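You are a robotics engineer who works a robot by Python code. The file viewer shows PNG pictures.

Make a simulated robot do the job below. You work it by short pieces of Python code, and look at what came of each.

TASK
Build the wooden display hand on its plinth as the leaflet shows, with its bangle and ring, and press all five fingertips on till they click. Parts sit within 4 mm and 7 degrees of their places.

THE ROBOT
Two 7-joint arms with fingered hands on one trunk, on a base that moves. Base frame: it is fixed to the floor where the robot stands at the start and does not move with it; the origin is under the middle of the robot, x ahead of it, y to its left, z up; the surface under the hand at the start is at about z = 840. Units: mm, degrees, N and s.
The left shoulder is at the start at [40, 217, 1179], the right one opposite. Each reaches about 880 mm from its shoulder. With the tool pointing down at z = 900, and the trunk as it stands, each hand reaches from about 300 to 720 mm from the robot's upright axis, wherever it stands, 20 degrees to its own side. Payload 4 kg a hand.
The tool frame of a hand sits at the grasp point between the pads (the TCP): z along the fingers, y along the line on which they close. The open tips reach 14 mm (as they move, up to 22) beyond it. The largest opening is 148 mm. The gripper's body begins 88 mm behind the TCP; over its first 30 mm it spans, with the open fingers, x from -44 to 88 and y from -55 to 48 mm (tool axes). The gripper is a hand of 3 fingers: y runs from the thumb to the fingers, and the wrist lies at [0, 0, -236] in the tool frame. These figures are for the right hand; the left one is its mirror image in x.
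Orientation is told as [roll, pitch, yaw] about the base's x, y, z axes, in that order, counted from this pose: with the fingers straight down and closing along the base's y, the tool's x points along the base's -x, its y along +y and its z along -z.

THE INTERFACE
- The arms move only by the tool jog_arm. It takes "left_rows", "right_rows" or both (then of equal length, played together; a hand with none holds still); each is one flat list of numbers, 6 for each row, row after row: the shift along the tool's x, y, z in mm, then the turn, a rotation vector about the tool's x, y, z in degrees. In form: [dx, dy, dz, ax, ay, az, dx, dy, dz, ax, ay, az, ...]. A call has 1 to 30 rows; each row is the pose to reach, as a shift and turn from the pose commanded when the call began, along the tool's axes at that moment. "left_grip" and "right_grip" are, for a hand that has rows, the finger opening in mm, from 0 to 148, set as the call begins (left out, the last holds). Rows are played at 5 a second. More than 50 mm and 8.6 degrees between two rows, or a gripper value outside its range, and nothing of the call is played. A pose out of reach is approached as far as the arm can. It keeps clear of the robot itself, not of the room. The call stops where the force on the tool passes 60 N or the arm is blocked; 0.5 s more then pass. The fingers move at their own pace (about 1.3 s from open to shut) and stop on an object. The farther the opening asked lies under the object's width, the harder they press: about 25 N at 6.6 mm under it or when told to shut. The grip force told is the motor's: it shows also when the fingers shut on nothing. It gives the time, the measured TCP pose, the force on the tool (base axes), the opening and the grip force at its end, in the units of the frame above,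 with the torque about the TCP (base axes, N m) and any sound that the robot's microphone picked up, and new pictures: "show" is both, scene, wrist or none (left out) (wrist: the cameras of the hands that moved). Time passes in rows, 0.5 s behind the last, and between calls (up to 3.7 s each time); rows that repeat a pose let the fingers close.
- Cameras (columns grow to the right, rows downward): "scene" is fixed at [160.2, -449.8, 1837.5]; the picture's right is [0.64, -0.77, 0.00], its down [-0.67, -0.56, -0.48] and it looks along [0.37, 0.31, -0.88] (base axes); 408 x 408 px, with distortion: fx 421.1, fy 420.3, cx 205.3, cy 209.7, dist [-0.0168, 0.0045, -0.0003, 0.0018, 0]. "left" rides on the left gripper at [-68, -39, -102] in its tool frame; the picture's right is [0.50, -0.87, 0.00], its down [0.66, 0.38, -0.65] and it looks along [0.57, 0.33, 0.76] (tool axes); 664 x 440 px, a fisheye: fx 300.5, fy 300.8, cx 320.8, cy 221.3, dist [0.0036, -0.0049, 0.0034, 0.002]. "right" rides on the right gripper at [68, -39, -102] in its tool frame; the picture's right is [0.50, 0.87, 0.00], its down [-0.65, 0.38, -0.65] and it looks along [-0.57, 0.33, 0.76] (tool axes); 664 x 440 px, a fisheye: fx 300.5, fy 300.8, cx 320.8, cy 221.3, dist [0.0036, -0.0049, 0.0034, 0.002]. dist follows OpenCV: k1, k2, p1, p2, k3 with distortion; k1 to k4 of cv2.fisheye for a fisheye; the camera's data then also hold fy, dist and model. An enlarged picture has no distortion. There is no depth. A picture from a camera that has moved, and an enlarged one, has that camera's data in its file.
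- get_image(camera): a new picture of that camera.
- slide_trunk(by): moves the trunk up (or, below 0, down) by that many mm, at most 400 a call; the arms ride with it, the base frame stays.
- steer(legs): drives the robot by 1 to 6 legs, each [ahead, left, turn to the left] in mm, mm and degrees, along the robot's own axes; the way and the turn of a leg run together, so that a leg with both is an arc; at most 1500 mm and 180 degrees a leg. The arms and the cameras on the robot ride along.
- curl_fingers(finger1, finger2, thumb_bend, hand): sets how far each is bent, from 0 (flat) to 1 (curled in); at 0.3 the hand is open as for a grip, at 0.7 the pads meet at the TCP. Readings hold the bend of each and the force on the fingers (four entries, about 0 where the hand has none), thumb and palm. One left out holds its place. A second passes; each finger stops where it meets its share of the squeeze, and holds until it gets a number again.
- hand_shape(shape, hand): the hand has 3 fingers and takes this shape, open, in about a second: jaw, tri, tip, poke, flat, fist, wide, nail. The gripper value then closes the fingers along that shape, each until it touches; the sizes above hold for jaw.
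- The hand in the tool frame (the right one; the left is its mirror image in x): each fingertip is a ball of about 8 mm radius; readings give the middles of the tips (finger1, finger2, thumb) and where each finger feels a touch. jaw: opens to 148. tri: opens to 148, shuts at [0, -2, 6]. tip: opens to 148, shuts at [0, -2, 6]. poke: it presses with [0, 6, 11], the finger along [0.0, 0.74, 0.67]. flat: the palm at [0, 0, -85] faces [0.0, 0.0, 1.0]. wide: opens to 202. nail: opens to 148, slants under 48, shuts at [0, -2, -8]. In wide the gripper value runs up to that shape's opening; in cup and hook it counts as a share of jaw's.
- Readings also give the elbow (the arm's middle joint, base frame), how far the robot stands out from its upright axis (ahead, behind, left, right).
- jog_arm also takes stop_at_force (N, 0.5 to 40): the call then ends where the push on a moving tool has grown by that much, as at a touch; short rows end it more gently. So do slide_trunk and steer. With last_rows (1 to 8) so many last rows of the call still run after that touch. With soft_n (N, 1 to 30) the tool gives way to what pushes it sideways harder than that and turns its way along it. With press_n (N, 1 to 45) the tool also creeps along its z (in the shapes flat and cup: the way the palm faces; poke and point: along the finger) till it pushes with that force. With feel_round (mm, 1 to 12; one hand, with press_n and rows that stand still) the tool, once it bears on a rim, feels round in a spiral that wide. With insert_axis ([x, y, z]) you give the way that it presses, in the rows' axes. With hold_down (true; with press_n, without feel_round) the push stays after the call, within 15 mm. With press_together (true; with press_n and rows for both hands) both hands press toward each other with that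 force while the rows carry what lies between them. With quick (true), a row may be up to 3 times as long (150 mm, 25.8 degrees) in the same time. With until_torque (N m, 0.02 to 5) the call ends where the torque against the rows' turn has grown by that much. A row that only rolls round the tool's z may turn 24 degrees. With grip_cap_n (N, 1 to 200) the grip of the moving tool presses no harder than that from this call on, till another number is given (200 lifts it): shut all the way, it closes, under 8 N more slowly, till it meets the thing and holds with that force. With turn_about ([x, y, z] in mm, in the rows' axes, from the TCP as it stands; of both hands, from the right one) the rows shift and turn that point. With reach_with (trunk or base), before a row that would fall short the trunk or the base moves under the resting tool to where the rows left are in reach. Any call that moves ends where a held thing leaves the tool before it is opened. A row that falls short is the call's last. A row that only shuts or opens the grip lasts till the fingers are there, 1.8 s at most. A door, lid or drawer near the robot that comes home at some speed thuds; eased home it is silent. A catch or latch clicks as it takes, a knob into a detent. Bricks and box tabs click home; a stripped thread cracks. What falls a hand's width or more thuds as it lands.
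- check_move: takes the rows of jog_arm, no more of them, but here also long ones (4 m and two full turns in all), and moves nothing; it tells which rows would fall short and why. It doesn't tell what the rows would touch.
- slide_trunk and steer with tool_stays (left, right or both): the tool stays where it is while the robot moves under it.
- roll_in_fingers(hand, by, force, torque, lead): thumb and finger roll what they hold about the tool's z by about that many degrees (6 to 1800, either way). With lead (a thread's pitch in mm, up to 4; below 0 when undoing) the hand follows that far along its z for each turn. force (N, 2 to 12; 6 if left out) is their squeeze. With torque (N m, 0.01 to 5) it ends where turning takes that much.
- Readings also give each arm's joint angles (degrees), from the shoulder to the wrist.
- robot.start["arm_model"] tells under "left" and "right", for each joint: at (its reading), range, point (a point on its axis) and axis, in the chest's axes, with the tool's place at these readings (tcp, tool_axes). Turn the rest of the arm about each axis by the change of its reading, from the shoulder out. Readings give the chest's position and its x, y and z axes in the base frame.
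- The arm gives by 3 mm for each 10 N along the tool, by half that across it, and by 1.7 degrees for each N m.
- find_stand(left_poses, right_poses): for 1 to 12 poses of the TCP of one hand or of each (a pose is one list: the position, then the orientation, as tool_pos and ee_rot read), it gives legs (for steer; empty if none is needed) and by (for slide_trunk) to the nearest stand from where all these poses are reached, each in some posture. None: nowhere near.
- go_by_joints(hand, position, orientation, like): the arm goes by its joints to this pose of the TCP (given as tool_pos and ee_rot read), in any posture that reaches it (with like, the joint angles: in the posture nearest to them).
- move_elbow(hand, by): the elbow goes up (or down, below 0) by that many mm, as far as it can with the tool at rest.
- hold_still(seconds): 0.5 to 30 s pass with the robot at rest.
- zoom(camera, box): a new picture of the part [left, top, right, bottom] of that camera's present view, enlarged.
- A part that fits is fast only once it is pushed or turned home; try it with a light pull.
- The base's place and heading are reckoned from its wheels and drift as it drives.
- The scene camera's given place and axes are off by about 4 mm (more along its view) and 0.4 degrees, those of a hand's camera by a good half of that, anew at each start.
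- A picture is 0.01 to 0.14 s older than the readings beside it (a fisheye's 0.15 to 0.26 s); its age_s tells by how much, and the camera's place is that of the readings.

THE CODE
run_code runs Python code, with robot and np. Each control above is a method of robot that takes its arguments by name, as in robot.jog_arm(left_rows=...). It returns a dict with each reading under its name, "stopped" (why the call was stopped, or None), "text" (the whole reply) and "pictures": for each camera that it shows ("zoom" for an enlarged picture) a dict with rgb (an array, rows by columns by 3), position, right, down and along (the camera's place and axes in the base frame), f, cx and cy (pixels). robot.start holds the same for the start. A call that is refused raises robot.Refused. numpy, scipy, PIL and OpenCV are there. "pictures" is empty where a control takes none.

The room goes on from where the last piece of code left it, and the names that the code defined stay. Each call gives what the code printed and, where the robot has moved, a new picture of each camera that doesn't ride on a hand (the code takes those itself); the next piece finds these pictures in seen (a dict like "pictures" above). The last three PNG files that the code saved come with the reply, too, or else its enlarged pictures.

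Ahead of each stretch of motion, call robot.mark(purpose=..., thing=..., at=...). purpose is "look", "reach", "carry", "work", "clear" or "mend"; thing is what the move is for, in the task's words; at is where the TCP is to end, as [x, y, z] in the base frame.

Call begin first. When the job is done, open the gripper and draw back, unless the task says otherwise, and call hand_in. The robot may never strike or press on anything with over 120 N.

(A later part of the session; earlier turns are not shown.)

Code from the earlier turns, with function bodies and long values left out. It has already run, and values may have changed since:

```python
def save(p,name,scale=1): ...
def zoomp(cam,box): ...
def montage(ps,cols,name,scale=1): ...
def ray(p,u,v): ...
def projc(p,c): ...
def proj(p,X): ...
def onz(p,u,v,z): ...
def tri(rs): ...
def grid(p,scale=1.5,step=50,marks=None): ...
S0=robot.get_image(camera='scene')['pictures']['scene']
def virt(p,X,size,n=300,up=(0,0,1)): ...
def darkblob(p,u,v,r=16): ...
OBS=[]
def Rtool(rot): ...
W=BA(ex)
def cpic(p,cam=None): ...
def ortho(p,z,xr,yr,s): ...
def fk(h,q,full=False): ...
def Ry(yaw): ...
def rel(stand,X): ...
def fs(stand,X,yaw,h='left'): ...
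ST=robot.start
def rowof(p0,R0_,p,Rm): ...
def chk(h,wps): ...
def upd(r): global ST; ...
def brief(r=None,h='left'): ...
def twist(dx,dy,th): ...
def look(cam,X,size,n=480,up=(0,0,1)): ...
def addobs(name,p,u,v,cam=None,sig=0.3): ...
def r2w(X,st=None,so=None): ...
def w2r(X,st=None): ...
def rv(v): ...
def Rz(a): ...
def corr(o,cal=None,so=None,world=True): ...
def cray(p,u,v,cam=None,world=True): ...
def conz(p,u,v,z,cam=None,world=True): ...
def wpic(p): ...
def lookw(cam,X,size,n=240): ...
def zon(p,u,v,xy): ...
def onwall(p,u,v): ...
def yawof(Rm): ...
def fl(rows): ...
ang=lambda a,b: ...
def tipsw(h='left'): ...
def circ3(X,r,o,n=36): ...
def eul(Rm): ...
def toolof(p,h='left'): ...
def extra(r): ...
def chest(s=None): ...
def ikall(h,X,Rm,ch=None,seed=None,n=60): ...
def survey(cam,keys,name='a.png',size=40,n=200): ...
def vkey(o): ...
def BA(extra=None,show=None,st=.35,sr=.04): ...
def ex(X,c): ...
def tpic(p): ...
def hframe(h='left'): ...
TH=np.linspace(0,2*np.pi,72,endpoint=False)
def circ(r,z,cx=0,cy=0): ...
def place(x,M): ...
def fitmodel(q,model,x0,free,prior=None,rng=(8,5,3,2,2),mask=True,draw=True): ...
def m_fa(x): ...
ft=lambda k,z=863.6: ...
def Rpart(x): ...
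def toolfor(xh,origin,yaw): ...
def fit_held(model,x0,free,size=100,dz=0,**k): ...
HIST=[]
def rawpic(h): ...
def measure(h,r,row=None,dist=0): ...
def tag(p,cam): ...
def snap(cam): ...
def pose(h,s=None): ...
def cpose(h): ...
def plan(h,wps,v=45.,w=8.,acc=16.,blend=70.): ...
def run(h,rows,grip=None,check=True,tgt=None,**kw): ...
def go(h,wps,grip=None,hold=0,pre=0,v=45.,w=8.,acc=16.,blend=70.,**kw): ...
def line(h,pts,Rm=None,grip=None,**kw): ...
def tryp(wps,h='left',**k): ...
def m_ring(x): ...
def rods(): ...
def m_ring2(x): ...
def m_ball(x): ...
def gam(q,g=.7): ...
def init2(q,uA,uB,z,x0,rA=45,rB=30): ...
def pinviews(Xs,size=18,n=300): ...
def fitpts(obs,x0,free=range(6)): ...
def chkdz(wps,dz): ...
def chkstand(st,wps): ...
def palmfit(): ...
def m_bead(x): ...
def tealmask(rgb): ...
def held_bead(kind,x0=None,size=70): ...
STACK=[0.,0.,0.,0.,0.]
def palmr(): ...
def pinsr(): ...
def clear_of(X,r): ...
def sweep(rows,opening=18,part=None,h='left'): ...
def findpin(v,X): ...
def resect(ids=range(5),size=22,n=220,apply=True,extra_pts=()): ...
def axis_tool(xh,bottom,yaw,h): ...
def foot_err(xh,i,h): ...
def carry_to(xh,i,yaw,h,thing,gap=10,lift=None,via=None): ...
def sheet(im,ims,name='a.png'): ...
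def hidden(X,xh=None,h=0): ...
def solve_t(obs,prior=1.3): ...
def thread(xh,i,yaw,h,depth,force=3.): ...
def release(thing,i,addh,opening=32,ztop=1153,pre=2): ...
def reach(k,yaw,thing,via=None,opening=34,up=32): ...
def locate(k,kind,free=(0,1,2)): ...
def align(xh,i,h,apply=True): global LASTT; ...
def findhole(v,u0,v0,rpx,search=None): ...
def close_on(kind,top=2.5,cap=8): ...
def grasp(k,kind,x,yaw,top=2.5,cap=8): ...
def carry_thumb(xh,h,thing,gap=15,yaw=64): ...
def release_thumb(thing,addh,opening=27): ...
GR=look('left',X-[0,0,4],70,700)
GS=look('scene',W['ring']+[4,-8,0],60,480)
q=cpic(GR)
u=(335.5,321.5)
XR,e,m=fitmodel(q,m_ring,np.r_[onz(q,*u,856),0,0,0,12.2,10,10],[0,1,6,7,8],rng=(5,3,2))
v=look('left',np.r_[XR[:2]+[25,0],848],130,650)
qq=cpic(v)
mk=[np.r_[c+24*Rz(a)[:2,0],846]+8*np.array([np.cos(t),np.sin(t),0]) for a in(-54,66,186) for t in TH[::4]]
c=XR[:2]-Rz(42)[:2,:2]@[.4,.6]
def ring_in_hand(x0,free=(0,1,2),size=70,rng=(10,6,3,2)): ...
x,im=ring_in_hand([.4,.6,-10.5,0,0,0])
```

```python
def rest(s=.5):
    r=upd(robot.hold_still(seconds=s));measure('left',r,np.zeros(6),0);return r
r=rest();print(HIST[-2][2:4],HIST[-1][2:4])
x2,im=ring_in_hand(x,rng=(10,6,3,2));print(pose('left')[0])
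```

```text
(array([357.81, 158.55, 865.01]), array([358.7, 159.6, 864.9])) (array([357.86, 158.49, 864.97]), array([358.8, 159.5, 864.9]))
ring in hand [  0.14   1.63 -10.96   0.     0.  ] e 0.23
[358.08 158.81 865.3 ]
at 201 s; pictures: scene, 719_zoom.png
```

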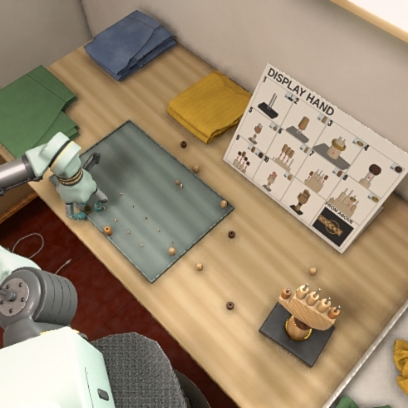

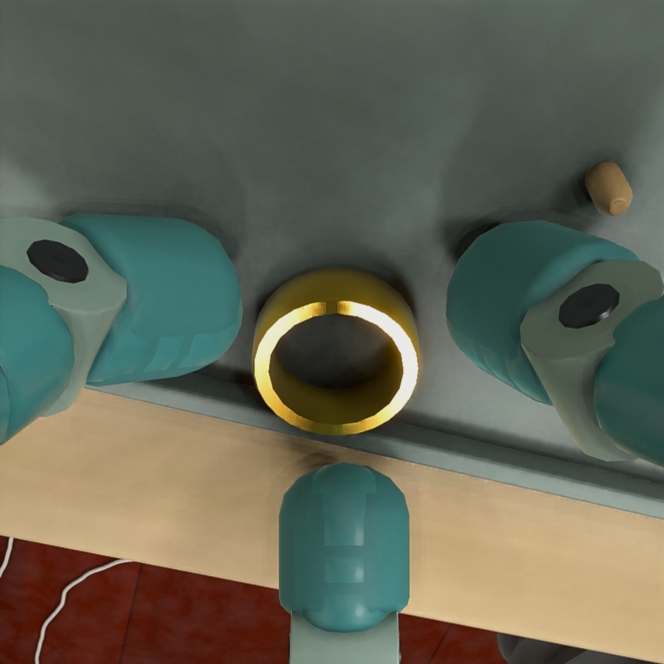

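```python
p,H=hframe();e1=H@[.866,-.5,0];e2=H@[.5,.866,0];s=p+e2*1.5+[0,0,-1.7]
robot.mark(purpose='work',thing='ring: draw it off the tray rim',at=[float(a) for a in s+e1*19.5])
line('left',[s+e1*d for d in (1,4,8,12,16,19.5,19.5,19.5,19.5)],Ry(42),stop_at_force=4);print(ST['left_fingertips'],ST['left_finger forces'])
x,im=ring_in_hand([-4.5,2.6,-9.3,0,0,0],rng=(14,8,4,2));save({'rgb':im},'a.png',1.4)
```

```text
t 202.3 stop stopped in row 6 (left hand): the force on the tool changed by as much as was asked; the commanded pose now lies on the row's line, as far along as the tool got n 9 tcp [365.42 162.54 865.41] [-0.09  0.06 42.02] inn [0. 0. 0.] F [-1.9, -0.5, 0.5] w 32.8 gf 0.0 q [111, 130, -111, 122, -141, 113, -61] {'stopped in row 6 (left hand)': "the force on the tool changed by as much as was asked; the commanded pose now lies on the row's line, as far along as the tool got"}
[[-21.3, 12.5, 6.0], [20.8, 12.9, 6.6], [0.3, -25.7, 5.2]] [0.0, 2.5, 0.0, 0.1, 0.0, 0.0]
ring in hand [ -7.44   3.46 -11.4    0.     0.  ] e 0.46
at 202 s; pictures: scene, a.png
```

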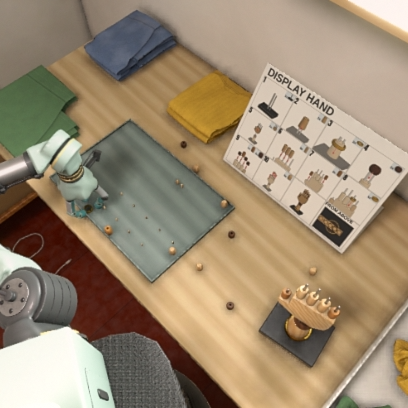

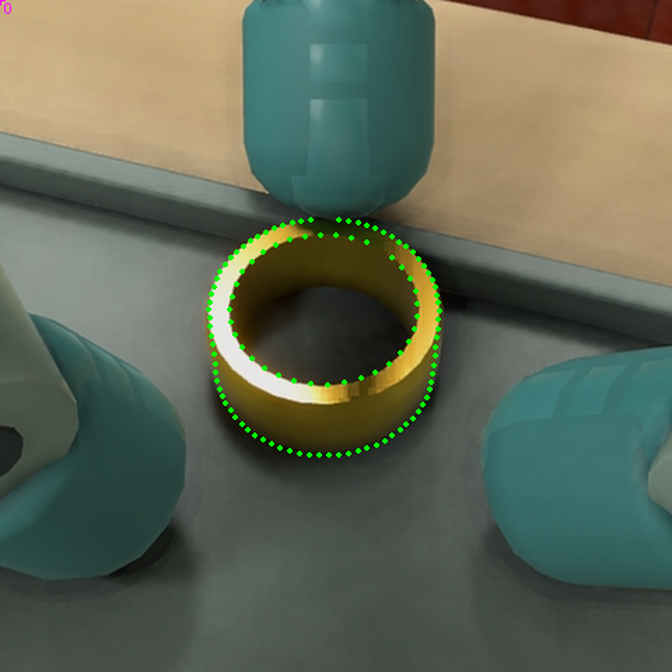

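```python
print(ST['text'][:1100])
p,H=hframe();print('ring now',p+H@x[:3],'was',XR[:3])
snap('scene');GS2=look('scene',W['ring']+[4,-8,0],60,480)
montage([GS,GS2],2,'a.png',1.3)
```

```text
t: 202.3
left_tool_pos: [365.9, 162.2, 865.9]
left_ee_rot: [-0.1, 0.2, 42.1]
left_force: [-1.9, -0.5, 0.5]
left_torque: [-0.01, 0.03, -0.03]
left_gripper_width: 32.8
left_grip_force: 0.0
left_shape: jaw
left_bend: [0.61, 0.61, 0.61]
left_finger forces: [0.0, 2.5, 0.0, 0.1, 0.0, 0.0]
left_fingertips: [[-21.3, 12.5, 6.0], [20.8, 12.9, 6.6], [0.3, -25.7, 5.2]]
left_touch: [-, [21.5, 8.8, 13.8], -]
left_joint angles: [110.8, 129.5, -111.4, 122.1, -140.8, 113.2, -60.6]
left_elbow: [99.6, 251.1, 1094.9]
right_tool_pos: [105.1, -783.9, 1080.2]
right_ee_rot: [0.1, 0.1, -29.7]
right_force: [-0.4, 0.0, 0.5]
right_torque: [0.02, 0.04, -0.03]
right_gripper_width: 147.8
right_grip_force: 0.1
right_shape: jaw
right_bend: [0.3, 0.3, 0.3]
right_finger forces: [0.1, 0.0, 0.0, 0.0, 0.0, 0.0]
right_fingertips: [[70.4, 40.5, 6.1], [-70.7, 41.2, 5.9], [-0.4, -81.6, 5.6]]
right_joint angles: [-12.8, 130.9, 9.0, 118.5, -78.4, 78.8, 97.0]
right_elbow: [-158.3, -756.6, 1411.7]
left joints allow a turn about the tool's z of: [130.0, -250.0]
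trunk travel left (down, up): [-351.0, 154.0]
robot x, y, heading: [-
ring now [357.58 160.11 854.  ] was [357.24 158.81 856.  ]
at 202 s; pictures: a.png
```

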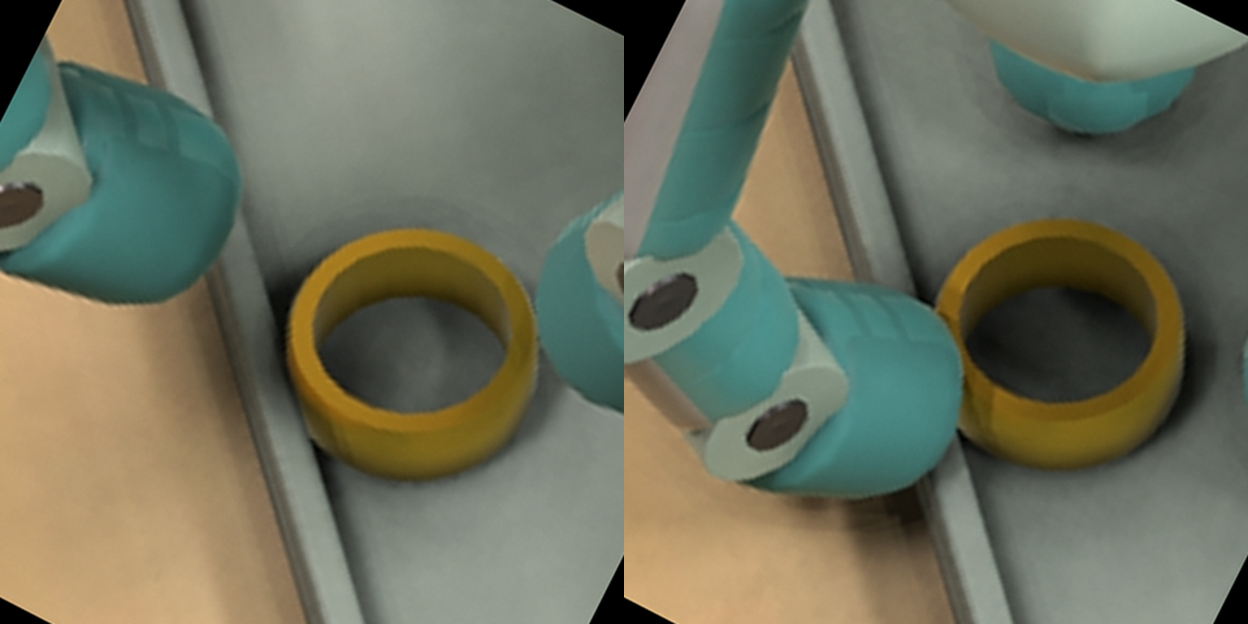

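```python
p,H=hframe();s=p+[0,0,2.0]
line('left',[s+e1*d for d in (0,0.5,3,6,9,12,14.5,14.5,14.5,14.5)],Ry(42),stop_at_force=3);print(ST['left_fingertips'],ST['left_finger forces'],ST.get('left_touch'))
x,im=ring_in_hand([-5.5,3,-11.3,0,0,0],rng=(14,8,4,2));snap('scene');GS3=look('scene',W['ring']+[4,-8,0],60,480)
montage([im,GS3],2,'a.png',1.3)
```

```text
t 204.5 stop None n 10 tcp [379.77 165.88 866.88] [-0.07  0.11 42.11] inn [ 0.27  0.67 -0.8 ] F [-1.8, 0.4, 0.4] w 33.4 gf 0.1 q [111, 127, -112, 120, -140, 113, -61] 
[[-21.3, 12.5, 6.0], [20.5, 10.8, 4.8], [0.3, -25.7, 5.2]] [0.0, 2.0, 0.0, 0.0, 0.0, 0.0] [None, [21.9, 7.5, 14.4], None]
ring in hand [ -6.55   1.21 -12.93   0.     0.  ] e 0.46
at 205 s; pictures: scene, a.png
```

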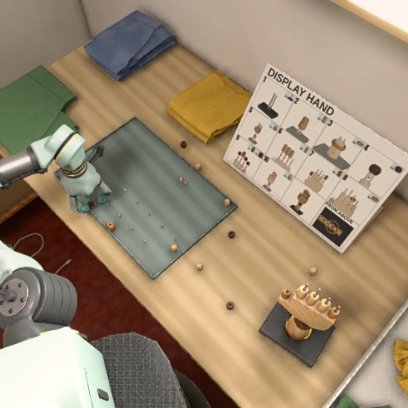

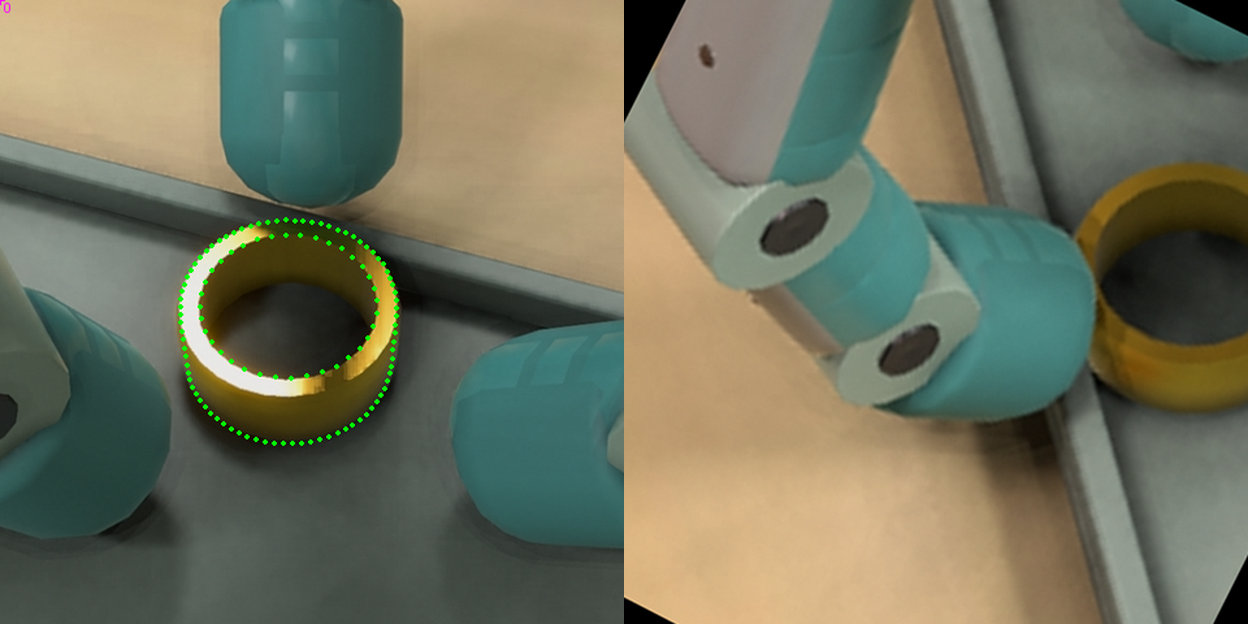

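```python
S1=snap('scene')
Zt=tag(zoomp('scene',[40,100,250,310]),'scene')
montage([ortho(cpic(S0),850,(280,760),(-220,380),.8),ortho(cpic(Zt),850,(280,760),(-220,380),.8)],2,'a.png')
ks=['cap1','cap2','cap3','med3','dark1','cap4']
VS=[look('scene',W[k]+[8,-6,0],80,300) for k in ks]
montage([grid(v,1,50,[proj(wpic(v),W[k])]) for v,k in zip(VS,ks)],3,'b.png',1.3)
p,H=hframe();v=look('left',p+H@[-12,6,-12],45,700);save({'rgb':gam(v)['rgb']},'c.png')
```

```text
at 205 s; pictures: a.png, b.png, c.png
```

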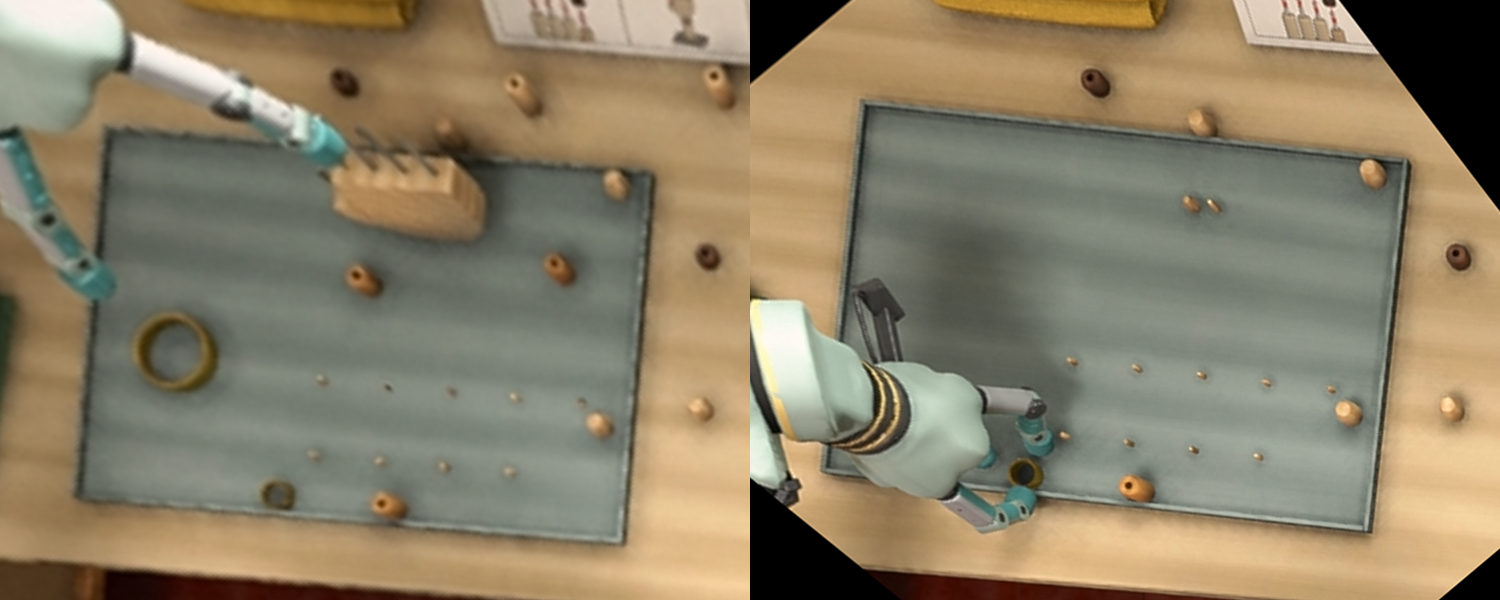

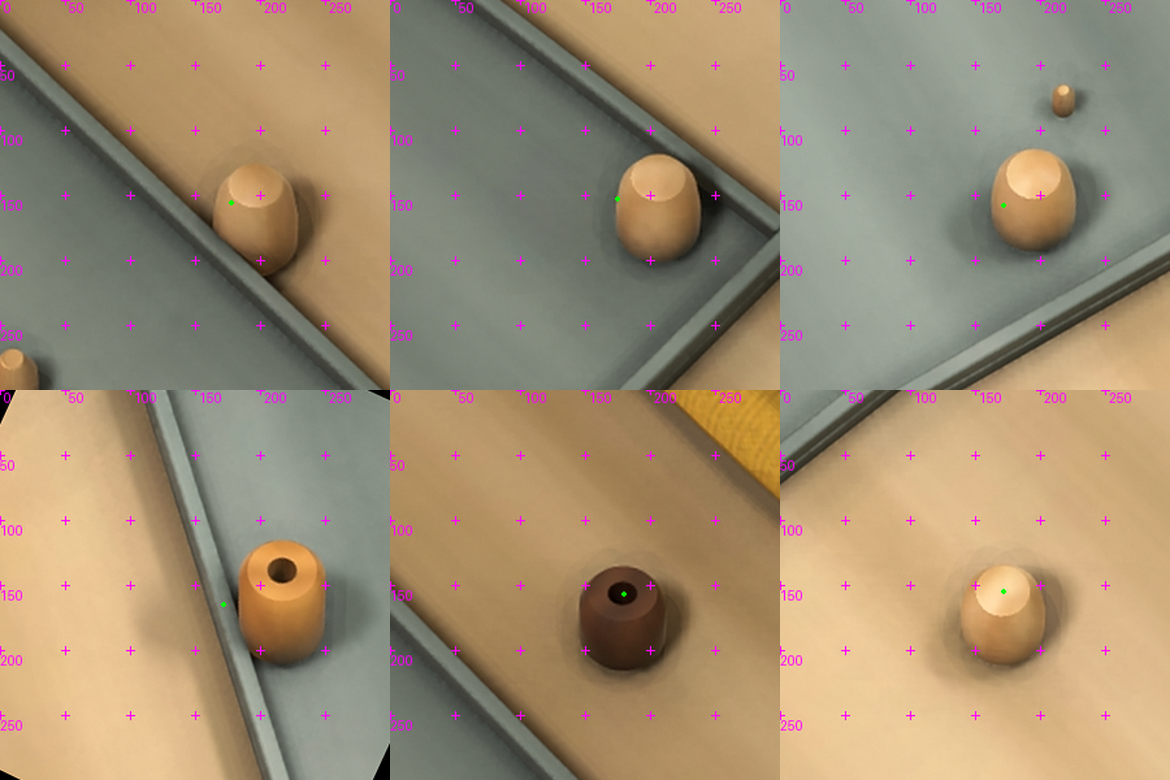

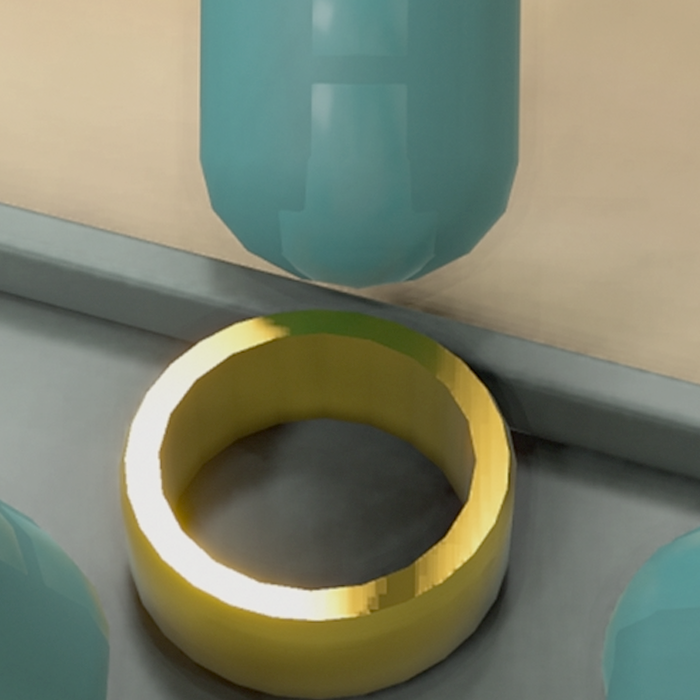

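```python
p,H=hframe();s=p+[0,0,3.0]
robot.mark(purpose='mend',thing='ring: draw it off the tray rim',at=[float(a) for a in s+e1*20])
line('left',[s+e1*d for d in (-1,-.5,2,4.5,4.5,4.5,4.5)],Ry(42),stop_at_force=3);print(ST['left_fingertips'],ST['left_finger forces'],ST.get('left_touch'))
p,H=hframe();v=look('left',p+H@[-12,6,-15],45,620);snap('scene');GS4=look('scene',W['ring']+[20,-8,0],60,620)
montage([gam(v),GS4],2,'a.png')
```

```text
t 206.1 stop None n 7 tcp [384.06 166.19 869.2 ] [-0.15  0.05 41.99] inn [-0.27 -1.32 -1.43] F [0.5, 0.9, 0.2] w 32.4 gf 0.1 q [111, 127, -111, 119, -140, 113, -61] 
[[-21.3, 12.5, 6.0], [20.7, 11.8, 6.0], [0.3, -25.7, 5.2]] [0.0, 0.3, 0.0, 0.0, 0.0, 0.0] [None, [18.4, 11.0, 13.6], None]
at 206 s; pictures: scene, a.png
```

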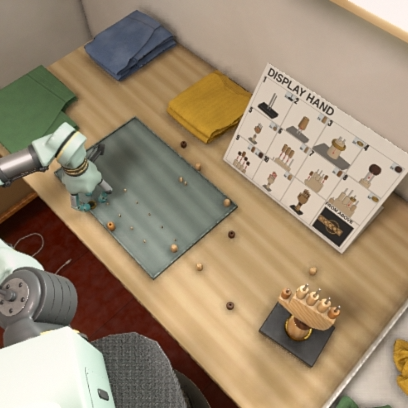

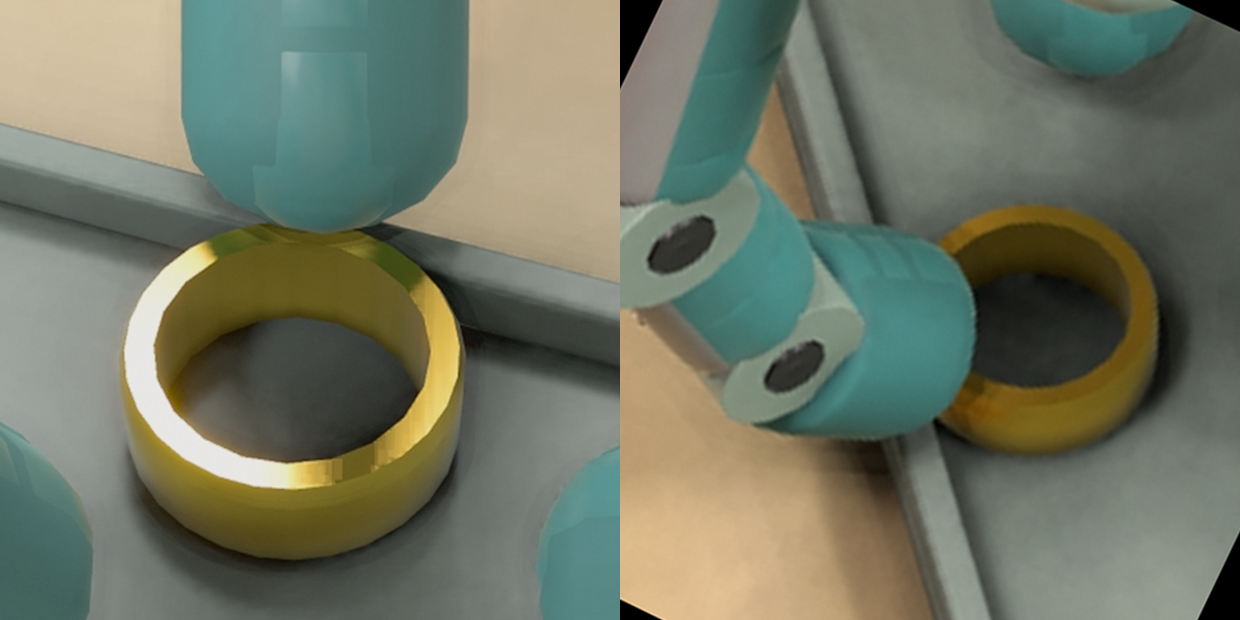

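```python
p,H=hframe();s=p
line('left',[s+e1*d+[0,0,z] for d,z in ((1.5,-.6),(4,-1),(7,-1.3),(9,-1.5),(9,-1.5),(9,-1.5),(9,-1.5))],Ry(42),stop_at_force=3);print(ST['left_fingertips'],ST['left_finger forces'],ST.get('left_touch'))
p,H=hframe();v=look('left',p+H@[-12,6,-15],55,620);snap('scene');GS5=look('scene',W['ring']+[20,-8,0],60,620)
montage([gam(v),GS5],2,'a.png')
```

```text
t 207.7 stop None n 7 tcp [393.11 168.08 867.78] [-0.03  0.08 42.05] inn [0.56 0.12 0.28] F [-0.8, -0.4, 2.6] w 32.8 gf 0.0 q [111, 125, -112, 117, -139, 112, -61] 
[[-21.3, 12.5, 6.0], [20.7, 11.8, 6.0], [0.3, -25.7, 5.2]] [0.1, 2.5, 0.0, 0.0, 0.1, 0.2] [None, [20.4, 9.7, 12.9], None]
at 208 s; pictures: scene, a.png
```

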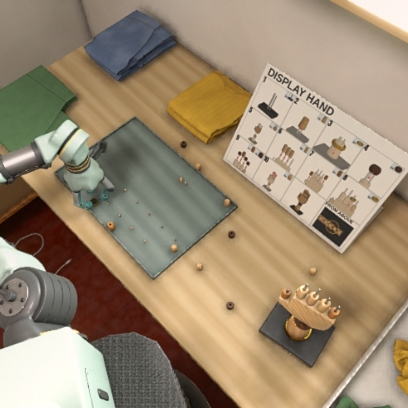

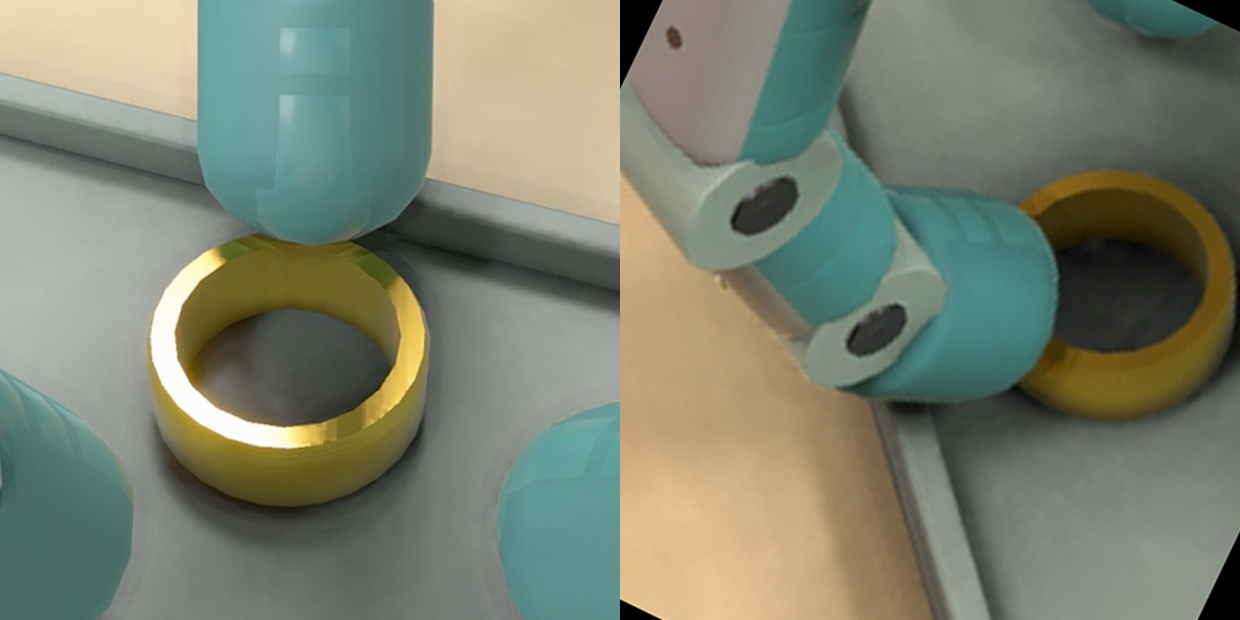

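```python
x,im=ring_in_hand([-9.5,3.5,-12.5,0,0,0],rng=(16,8,4,2))
p,H=hframe();s=p;back=H@np.array([x[0]-.4,x[1]-.6,0]);print(back)
assert 7<np.linalg.norm(back)<15
f=s+e1*14
line('left',[s+e1*d for d in (3,7,11,14)]+[f+[0,0,2.5],f+back*.4+[0,0,2.5],f+back*.8+[0,0,1.5]]+[f+back]*4,Ry(42),stop_at_force=4);print(ST['left_fingertips'],ST['left_finger forces'],ST.get('left_touch'))
x,im2=ring_in_hand([0.4,.6,-12.5,0,0,0],rng=(16,8,4,2))
montage([im,im2],2,'a.png',1.3)
```

```text
ring in hand [-10.92   3.8  -14.92   0.     0.  ] e 0.64
[-10.55  -5.21   0.01]
t 210.1 stop None n 11 tcp [396.72 165.6  867.65] [-0.14 -0.03 42.06] inn [ 1.1  -0.3  -0.19] F [-0.7, -0.5, 0.4] w 32.7 gf 0.0 q [111, 125, -112, 117, -139, 112, -60] 
[[-21.3, 12.5, 6.0], [20.7, 11.8, 6.0], [0.3, -25.7, 5.2]] [0.0, 0.1, 0.0, 0.0, 0.0, 0.0] None
ring in hand [  0.25   1.7  -13.57   0.     0.  ] e 0.46
at 210 s; pictures: scene, a.png
```

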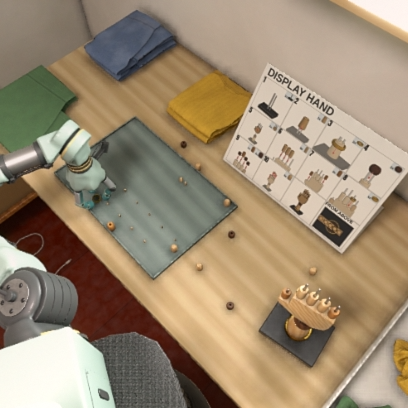

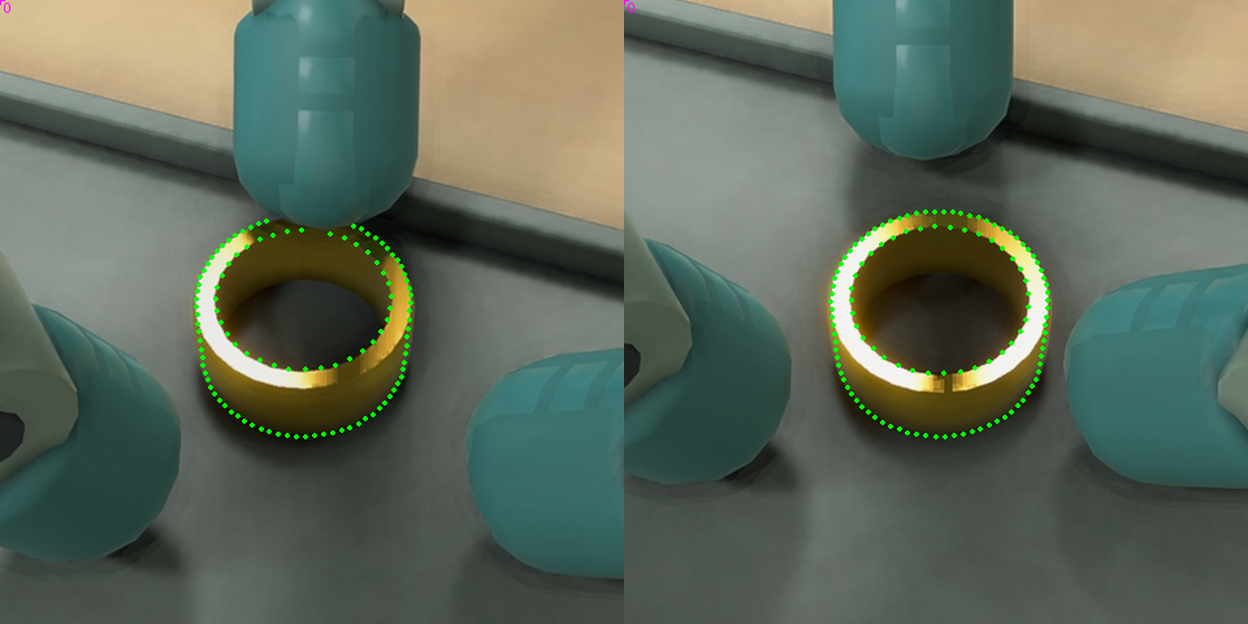

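```python
p,H=hframe();s=p+H@[0,.6,0]+[0,0,-6.3]
robot.mark(purpose='mend',thing='tray: draw it back to its place',at=[float(a) for a in s-e1*24])
line('left',[p+[0,0,-3]+e1*.8,s+e1*.8]+[s-e1*d for d in (2,6,10,14,18,22,24,23,22,22,22,22)],Ry(42),stop_at_force=6);print(ST['left_fingertips'],ST['left_finger forces'],ST.get('left_touch'))
x,im2=ring_in_hand([0.4,.6,-7,0,0,0],rng=(16,8,4,2))
snap('scene');Zt=tag(zoomp('scene',[40,100,250,310]),'scene')
montage([ortho(cpic(S0),850,(280,760),(-220,380),.9),ortho(cpic(Zt),850,(280,760),(-220,380),.9)],2,'a.png');save({'rgb':im2},'b.png',1.3)
```

```text
t 213.1 stop None n 14 tcp [375.14 161.79 861.62] [ 0.45 -0.12 42.12] inn [0.8  0.52 0.38] F [2.5, -0.7, 0.6] w 33.5 gf 0.0 q [110, 128, -112, 121, -140, 112, -59] 
[[-21.3, 12.5, 6.0], [21.8, 12.6, 6.2], [-0.2, -23.7, 6.4]] [0.0, 3.0, 0.1, 0.0, 0.0, 0.0] [None, [26.4, 18.7, 10.5], None]
ring in hand [ -9.02   6.93 -23.11   0.     0.  ] e 1.38
at 213 s; pictures: scene, a.png, b.png
```

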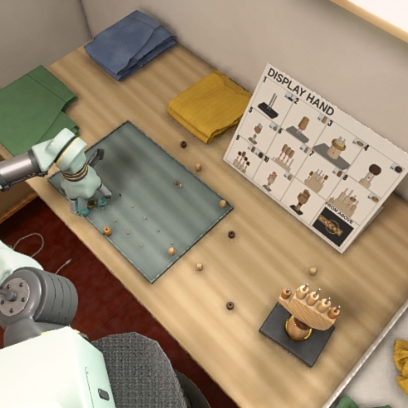

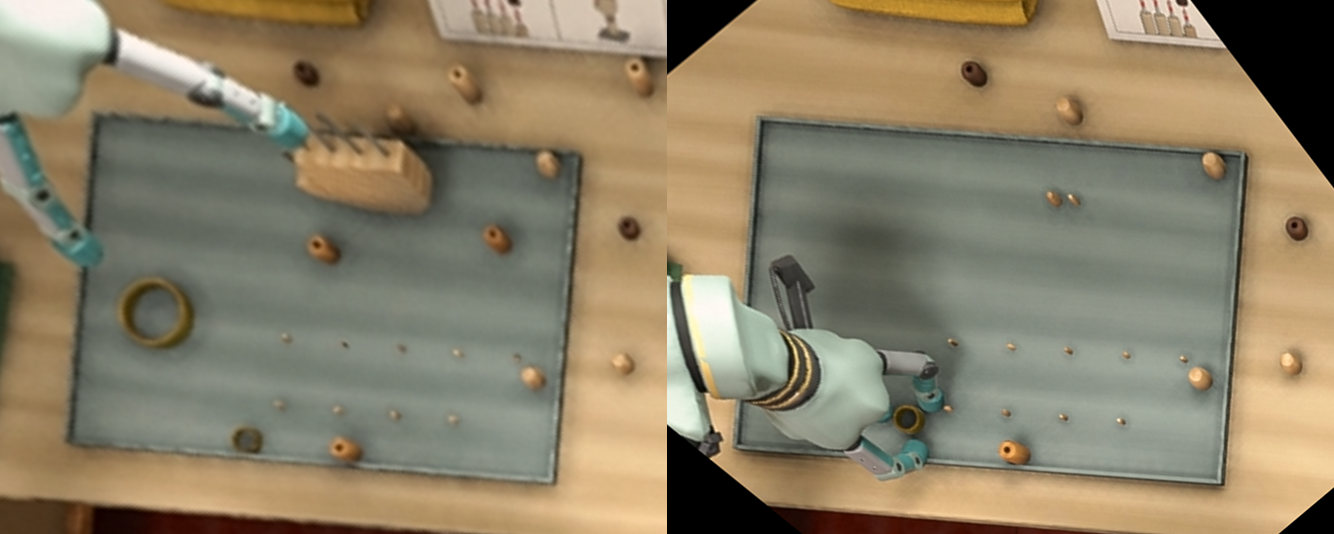

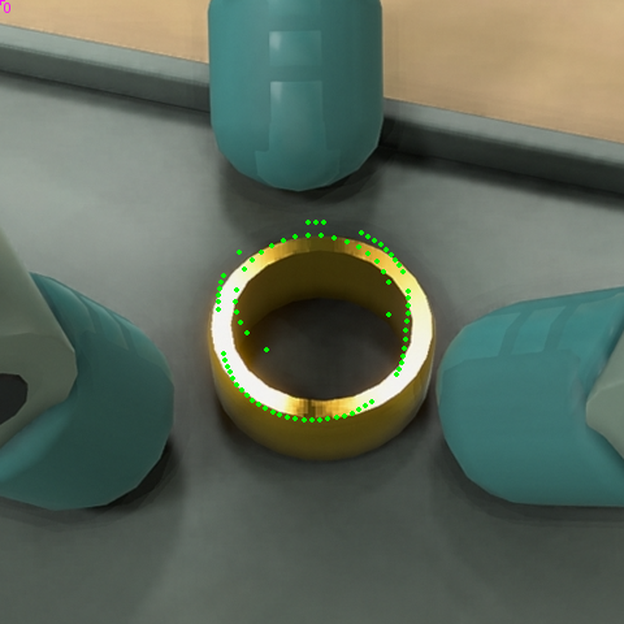

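```python
def ring_in_hand(u=None,z=-7,x0=None,free=(0,1,2),size=70,rng=(5,3,2),aim=(0.4,.6,-11)):
    p,H=hframe();q=tpic(look('left',p+H@np.array(aim),size))
    x=np.r_[onz(q,*u,z),0,0,0] if x0 is None else np.array(x0[:6])
    x,e,m=fitmodel(q,m_ring,np.r_[x,11.8,9.65,10],free,rng=rng);print('ring in hand',x[:5],'e %.2f'%e);return x,grid(q,1,999,m)
x,im=ring_in_hand((322/1.3,326/1.3))
p,H=hframe();d=H@np.array([x[0]-.4,x[1]-.6,0]);print(d);t=p+d
robot.mark(purpose='reach',thing='ring',at=[float(t[0]),float(t[1]),float(t[2]-2)])
line('left',[t,t+[0,0,-.8],t+[0,0,-1.6],t+[0,0,-2.2],t+[0,0,-2.2],t+[0,0,-2.2]],Ry(42),stop_at_force=5,grip=29);print(ST['left_fingertips'],ST['left_finger forces'],ST.get('left_touch'))
x,im2=ring_in_hand(x0=[.4,.6,x[2]+2.2,0,0,0],rng=(8,5,3,2));montage([im,im2],2,'a.png',1.3)
```

```text
ring in hand [ 3.63  0.46 -7.98  0.    0.  ] e 0.25
[2.49 2.06 0.01]
t 214.8 stop stopped in row 6 (left hand): the force on the tool changed by as much as was asked; the commanded pose now lies on the row's line, as far along as the tool got n 6 tcp [377.73 164.45 861.95] [-0.02 -0.07 42.12] inn [0. 0. 0.] F [0.5, -0.1, 2.6] w 28.7 gf 0.1 q [111, 128, -112, 120, -140, 112, -60] {'stopped in row 6 (left hand)': "the force on the tool changed by as much as was asked; the commanded pose now lies on the row's line, as far along as the tool got"}
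[[-20.6, 10.9, 5.5], [19.7, 11.7, 6.1], [0.9, -23.2, 6.8]] [0.8, 0.8, 0.0, 0.0, 0.3, 0.0] [[-17.5, 11.9, 15.3], [19.4, 11.0, 14.9], None]
ring in hand [-2.17  0.63 -7.6   0.    0.  ] e 0.34
at 215 s; pictures: scene, a.png
```

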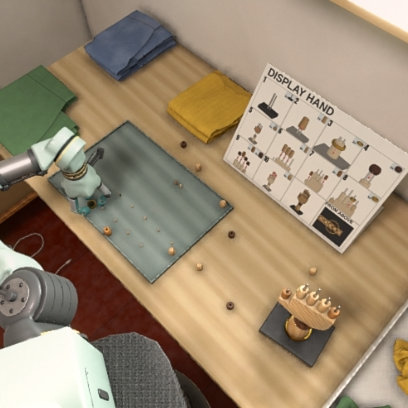

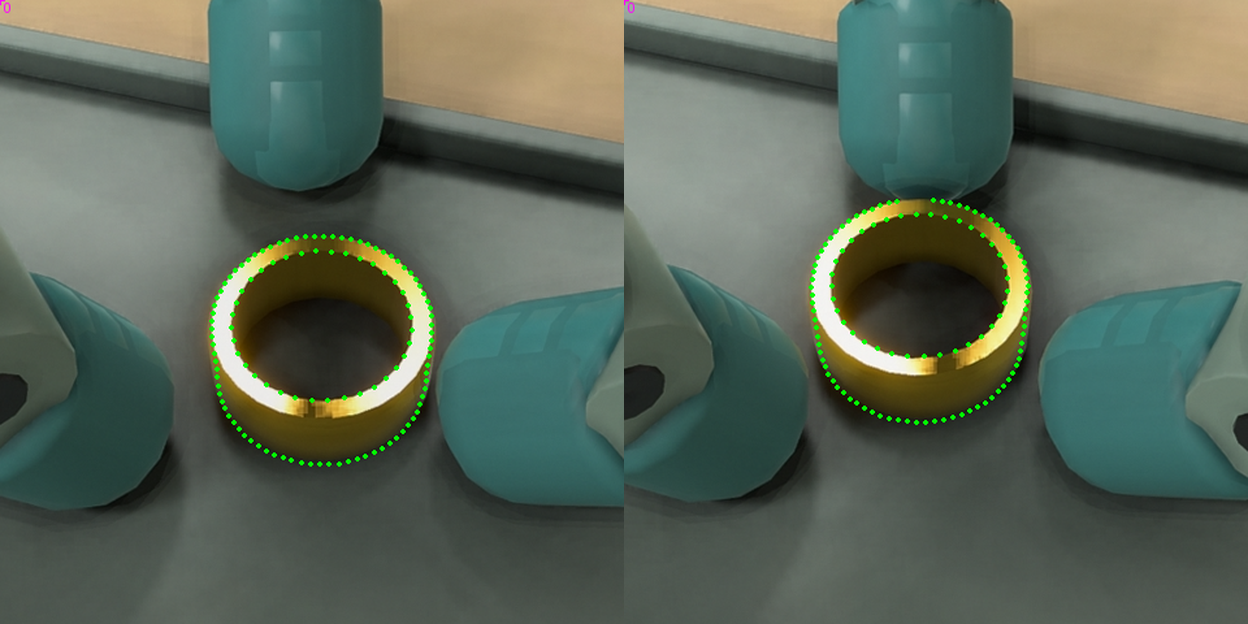

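```python
p,H=hframe();t=p+H@[-1.2,0,0]
r=line('left',[t]*5,Ry(42),grip=0,grip_cap_n=6);print(r['left_fingertips'],r['left_finger forces'],r.get('left_touch'))
x,im=ring_in_hand(x0=[0,1,-7.3,0,0,0],rng=(10,6,3,2))
ok=min(r['left_finger forces'][i] for i in(0,1,4))>2
if ok:
    robot.mark(purpose='carry',thing='ring onto the ring finger',at=[455.,-461.,1102.])
    r=line('left',[t+[0,0,z] for z in(3,9,17,25,25,25)],Ry(42));print(r['left_fingertips'],r['left_finger forces'],r.get('left_touch'))
    HR,im2=ring_in_hand(x0=x,free=(0,1,2,3,4),rng=(8,5,3,2));montage([im,im2],2,'a.png',1.3)
else: save({'rgb':im},'a.png',1.3)
```

```text
t 216.0 stop None n 5 tcp [376.48 163.18 861.67] [-0.03 -0.   42.1 ] inn [-0.65 -0.83 -0.51] F [-0.2, -0.5, 1.1] w 19.0 gf 6.3 q [111, 128, -112, 121, -140, 111, -59] 
[[-15.8, 9.5, 5.7], [14.9, 8.7, 6.9], [-0.3, -16.7, 6.8]] [5.8, 5.8, 0.0, 0.0, 7.0, 0.0] [[-10.9, 5.6, 5.7], [10.2, 5.7, 5.8], [0.3, -12.3, 8.6]]
ring in hand [-0.98  1.71 -8.42  0.    0.  ] e 0.38
t 217.2 stop None n 6 tcp [376.83 163.58 887.08] [-0.04  0.04 42.12] inn [-0.02 -0.13  0.26] F [0.5, 0.4, 0.1] w 19.3 gf 5.7 q [108, 127, -107, 122, -138, 114, -60] 
[[-15.8, 9.5, 5.7], [14.9, 8.7, 6.9], [-0.3, -16.7, 6.8]] [5.9, 5.8, 0.0, 0.0, 5.8, 0.0] [[-11.4, 6.2, 5.8], [10.0, 5.8, 5.8], [-0.6, -11.7, 5.9]]
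ring in hand [-1.    1.83 -8.17  1.96  1.92] e 0.30
at 217 s; pictures: scene, a.png
```

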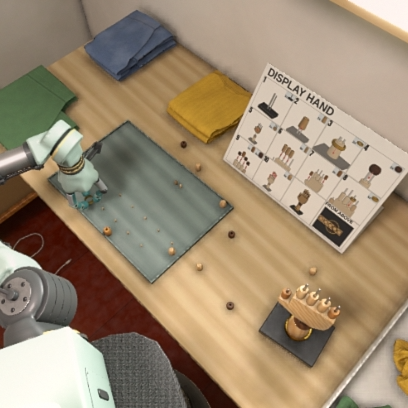

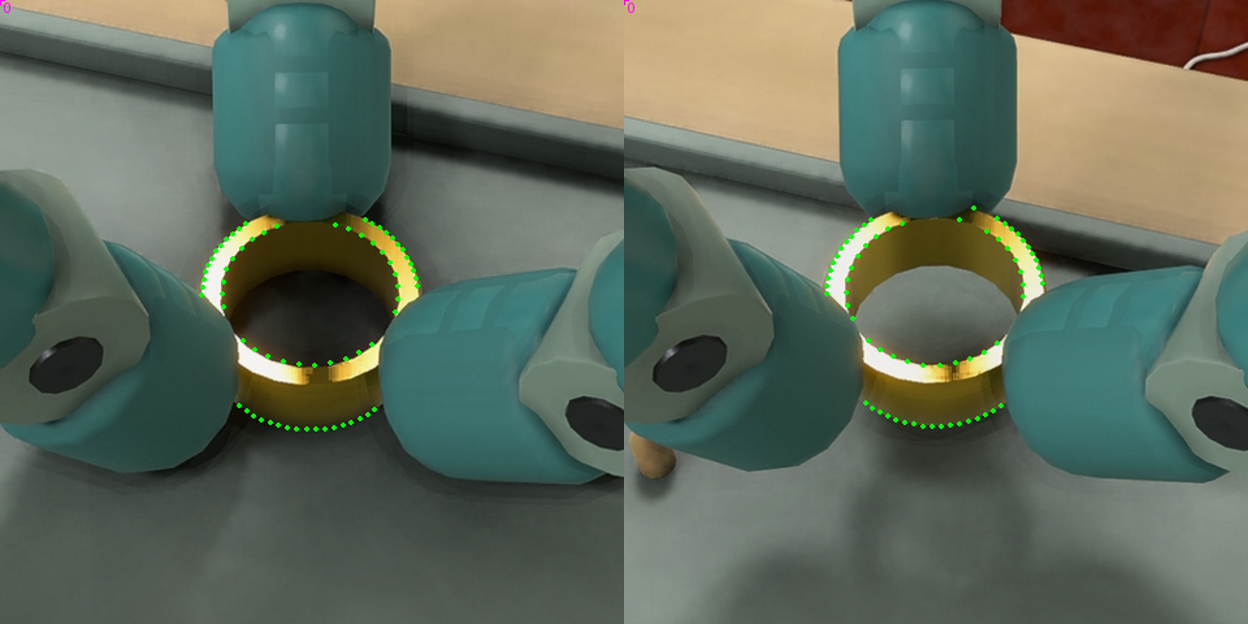

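```python
HR=np.array([.5,.9,-5.8,0,0,0])
def carry_to(xh,i,yaw,h,thing,gap=10,lift=None,via=None,down=20):
    t,Rm=axis_tool(xh,pinsr()[i]+[0,0,gap],yaw,h);p,R_=pose('left');y0=yawof(R_)
    top=max(t[2]+26,1128+h-xh[2]+18+(14 if max(STACK)>70 else 0))
    wp=[(p+[0,0,lift or 150],y0+(yaw-y0)*.1)]+(via or [])+[(np.r_[t[:2]+(p[:2]-t[:2])/np.linalg.norm(p[:2]-t[:2])*70,top],y0+(yaw-y0)*.92),(np.r_[t[:2],top],Rm),(t,Rm)]
    bl=[100]+[120]*len(via or [])+[50,22];rows=plan('left',wp,blend=bl);s=sweep(rows,18,h-xh[2]);print('sweep',s,len(rows))
    assert s[0]>3
    robot.mark(purpose='carry',thing=thing,at=[float(t[0]),float(t[1]),float(t[2]-gap-down)])
    go('left',wp,blend=bl,hold=3)
carry_to(HR,3,34,9.8,'ring onto the ring finger',gap=18,lift=110,via=[([430,-120,1120],38)],down=26)
p,H=hframe();q=tpic(look('left',p+H@np.array([.4,.6,-20]),80))
x,e,m=fitmodel(q,m_ring,np.r_[HR,11.55,9.45,9.8],[0,1,3,4],rng=(6,4,2));print(x,e,ST['left_fingertips'],ST.get('left_touch'))
ims=align(HR,3,9.8);sheet(grid(q,1,999,m),ims)
```

```text
sweep (np.float64(12.4), (19, 4)) 20
t 222.6 stop None n 23 tcp [ 454.21 -462.05 1150.55] [ 0.07 -0.14 34.07] inn [-0.85  0.66 -1.  ] F [0.9, -0.3, 0.1] w 19.7 gf 5.9 q [108, 18, -79, 82, -128, 138, -11] 
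[ 0.44  0.95 -5.8   2.4   1.81  0.   11.55  9.45  9.8 ] 0.4851259536823884 [[-15.8, 9.2, 4.9], [14.9, 8.7, 6.9], [-0.3, -16.7, 6.8]] [[-10.8, 5.7, 5.5], [9.7, 6.1, 6.3], [-0.2, -11.0, 5.6]]
align [-1.07 -1.25 -0.14  0.83] pins [0, 3] [0.05 0.01]
foot [-2.02 -0.61 16.93] [-0.07 -0.14] palm yaw -84.68
at 223 s; pictures: scene, a.png
```

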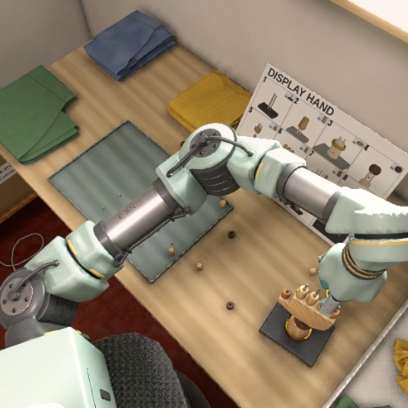

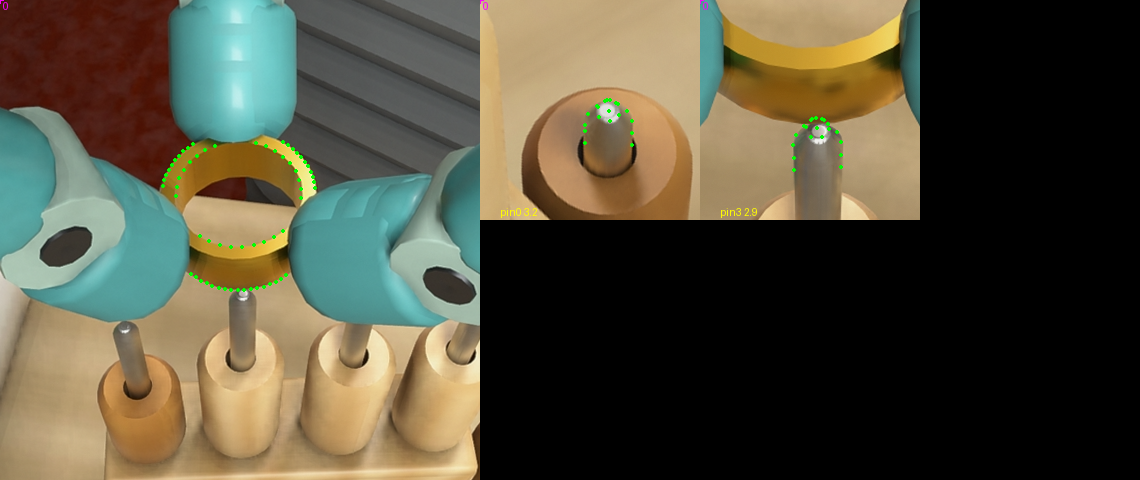

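```python
HR=np.array([.45,.95,-5.8,1.3,1.0,0])
r=thread(HR,3,34.5,9.8,25,force=3);print(r['left_finger forces'],r.get('left_touch'),r['left_fingertips']);print(foot_err(HR,3,9.8))
rest()
p,H=hframe();v=look('left',p+H@np.array([.4,.6,-15]),60,700);x_=palmr()
seg=place(x_,circ(7.2,38,11,0)[::3]);rb=p+place(HR,circ(11.55,-9.8)[::3])@H.T
save({'rgb':grid(v,1.2,999,proj(cpic(v),np.r_[seg,rb,pinsr()]))},'a.png')
```

```text
sweep (np.float64(-0.0), (10, 8))
t 225.3 stop None n 11 tcp [ 455.11 -462.38 1108.88] [-1.24 -0.85 34.52] inn [0.04 0.54 0.89] F [0.5, -0.3, -0.5] w 19.7 gf 6.0 q [102, 20, -78, 88, -130, 134, -5] 
[5.2, 5.1, 0.0, 0.0, 5.4, 0.0] [[-11.6, 6.0, 5.7], [10.2, 5.9, 5.7], [-0.1, -10.4, 6.5]] [[-15.8, 9.2, 4.9], [14.9, 8.7, 6.9], [-0.3, -16.7, 6.8]]
(array([ -0.03,   0.22, -24.62]), array([0.15, 0.04]))
at 226 s; pictures: scene, a.png
```

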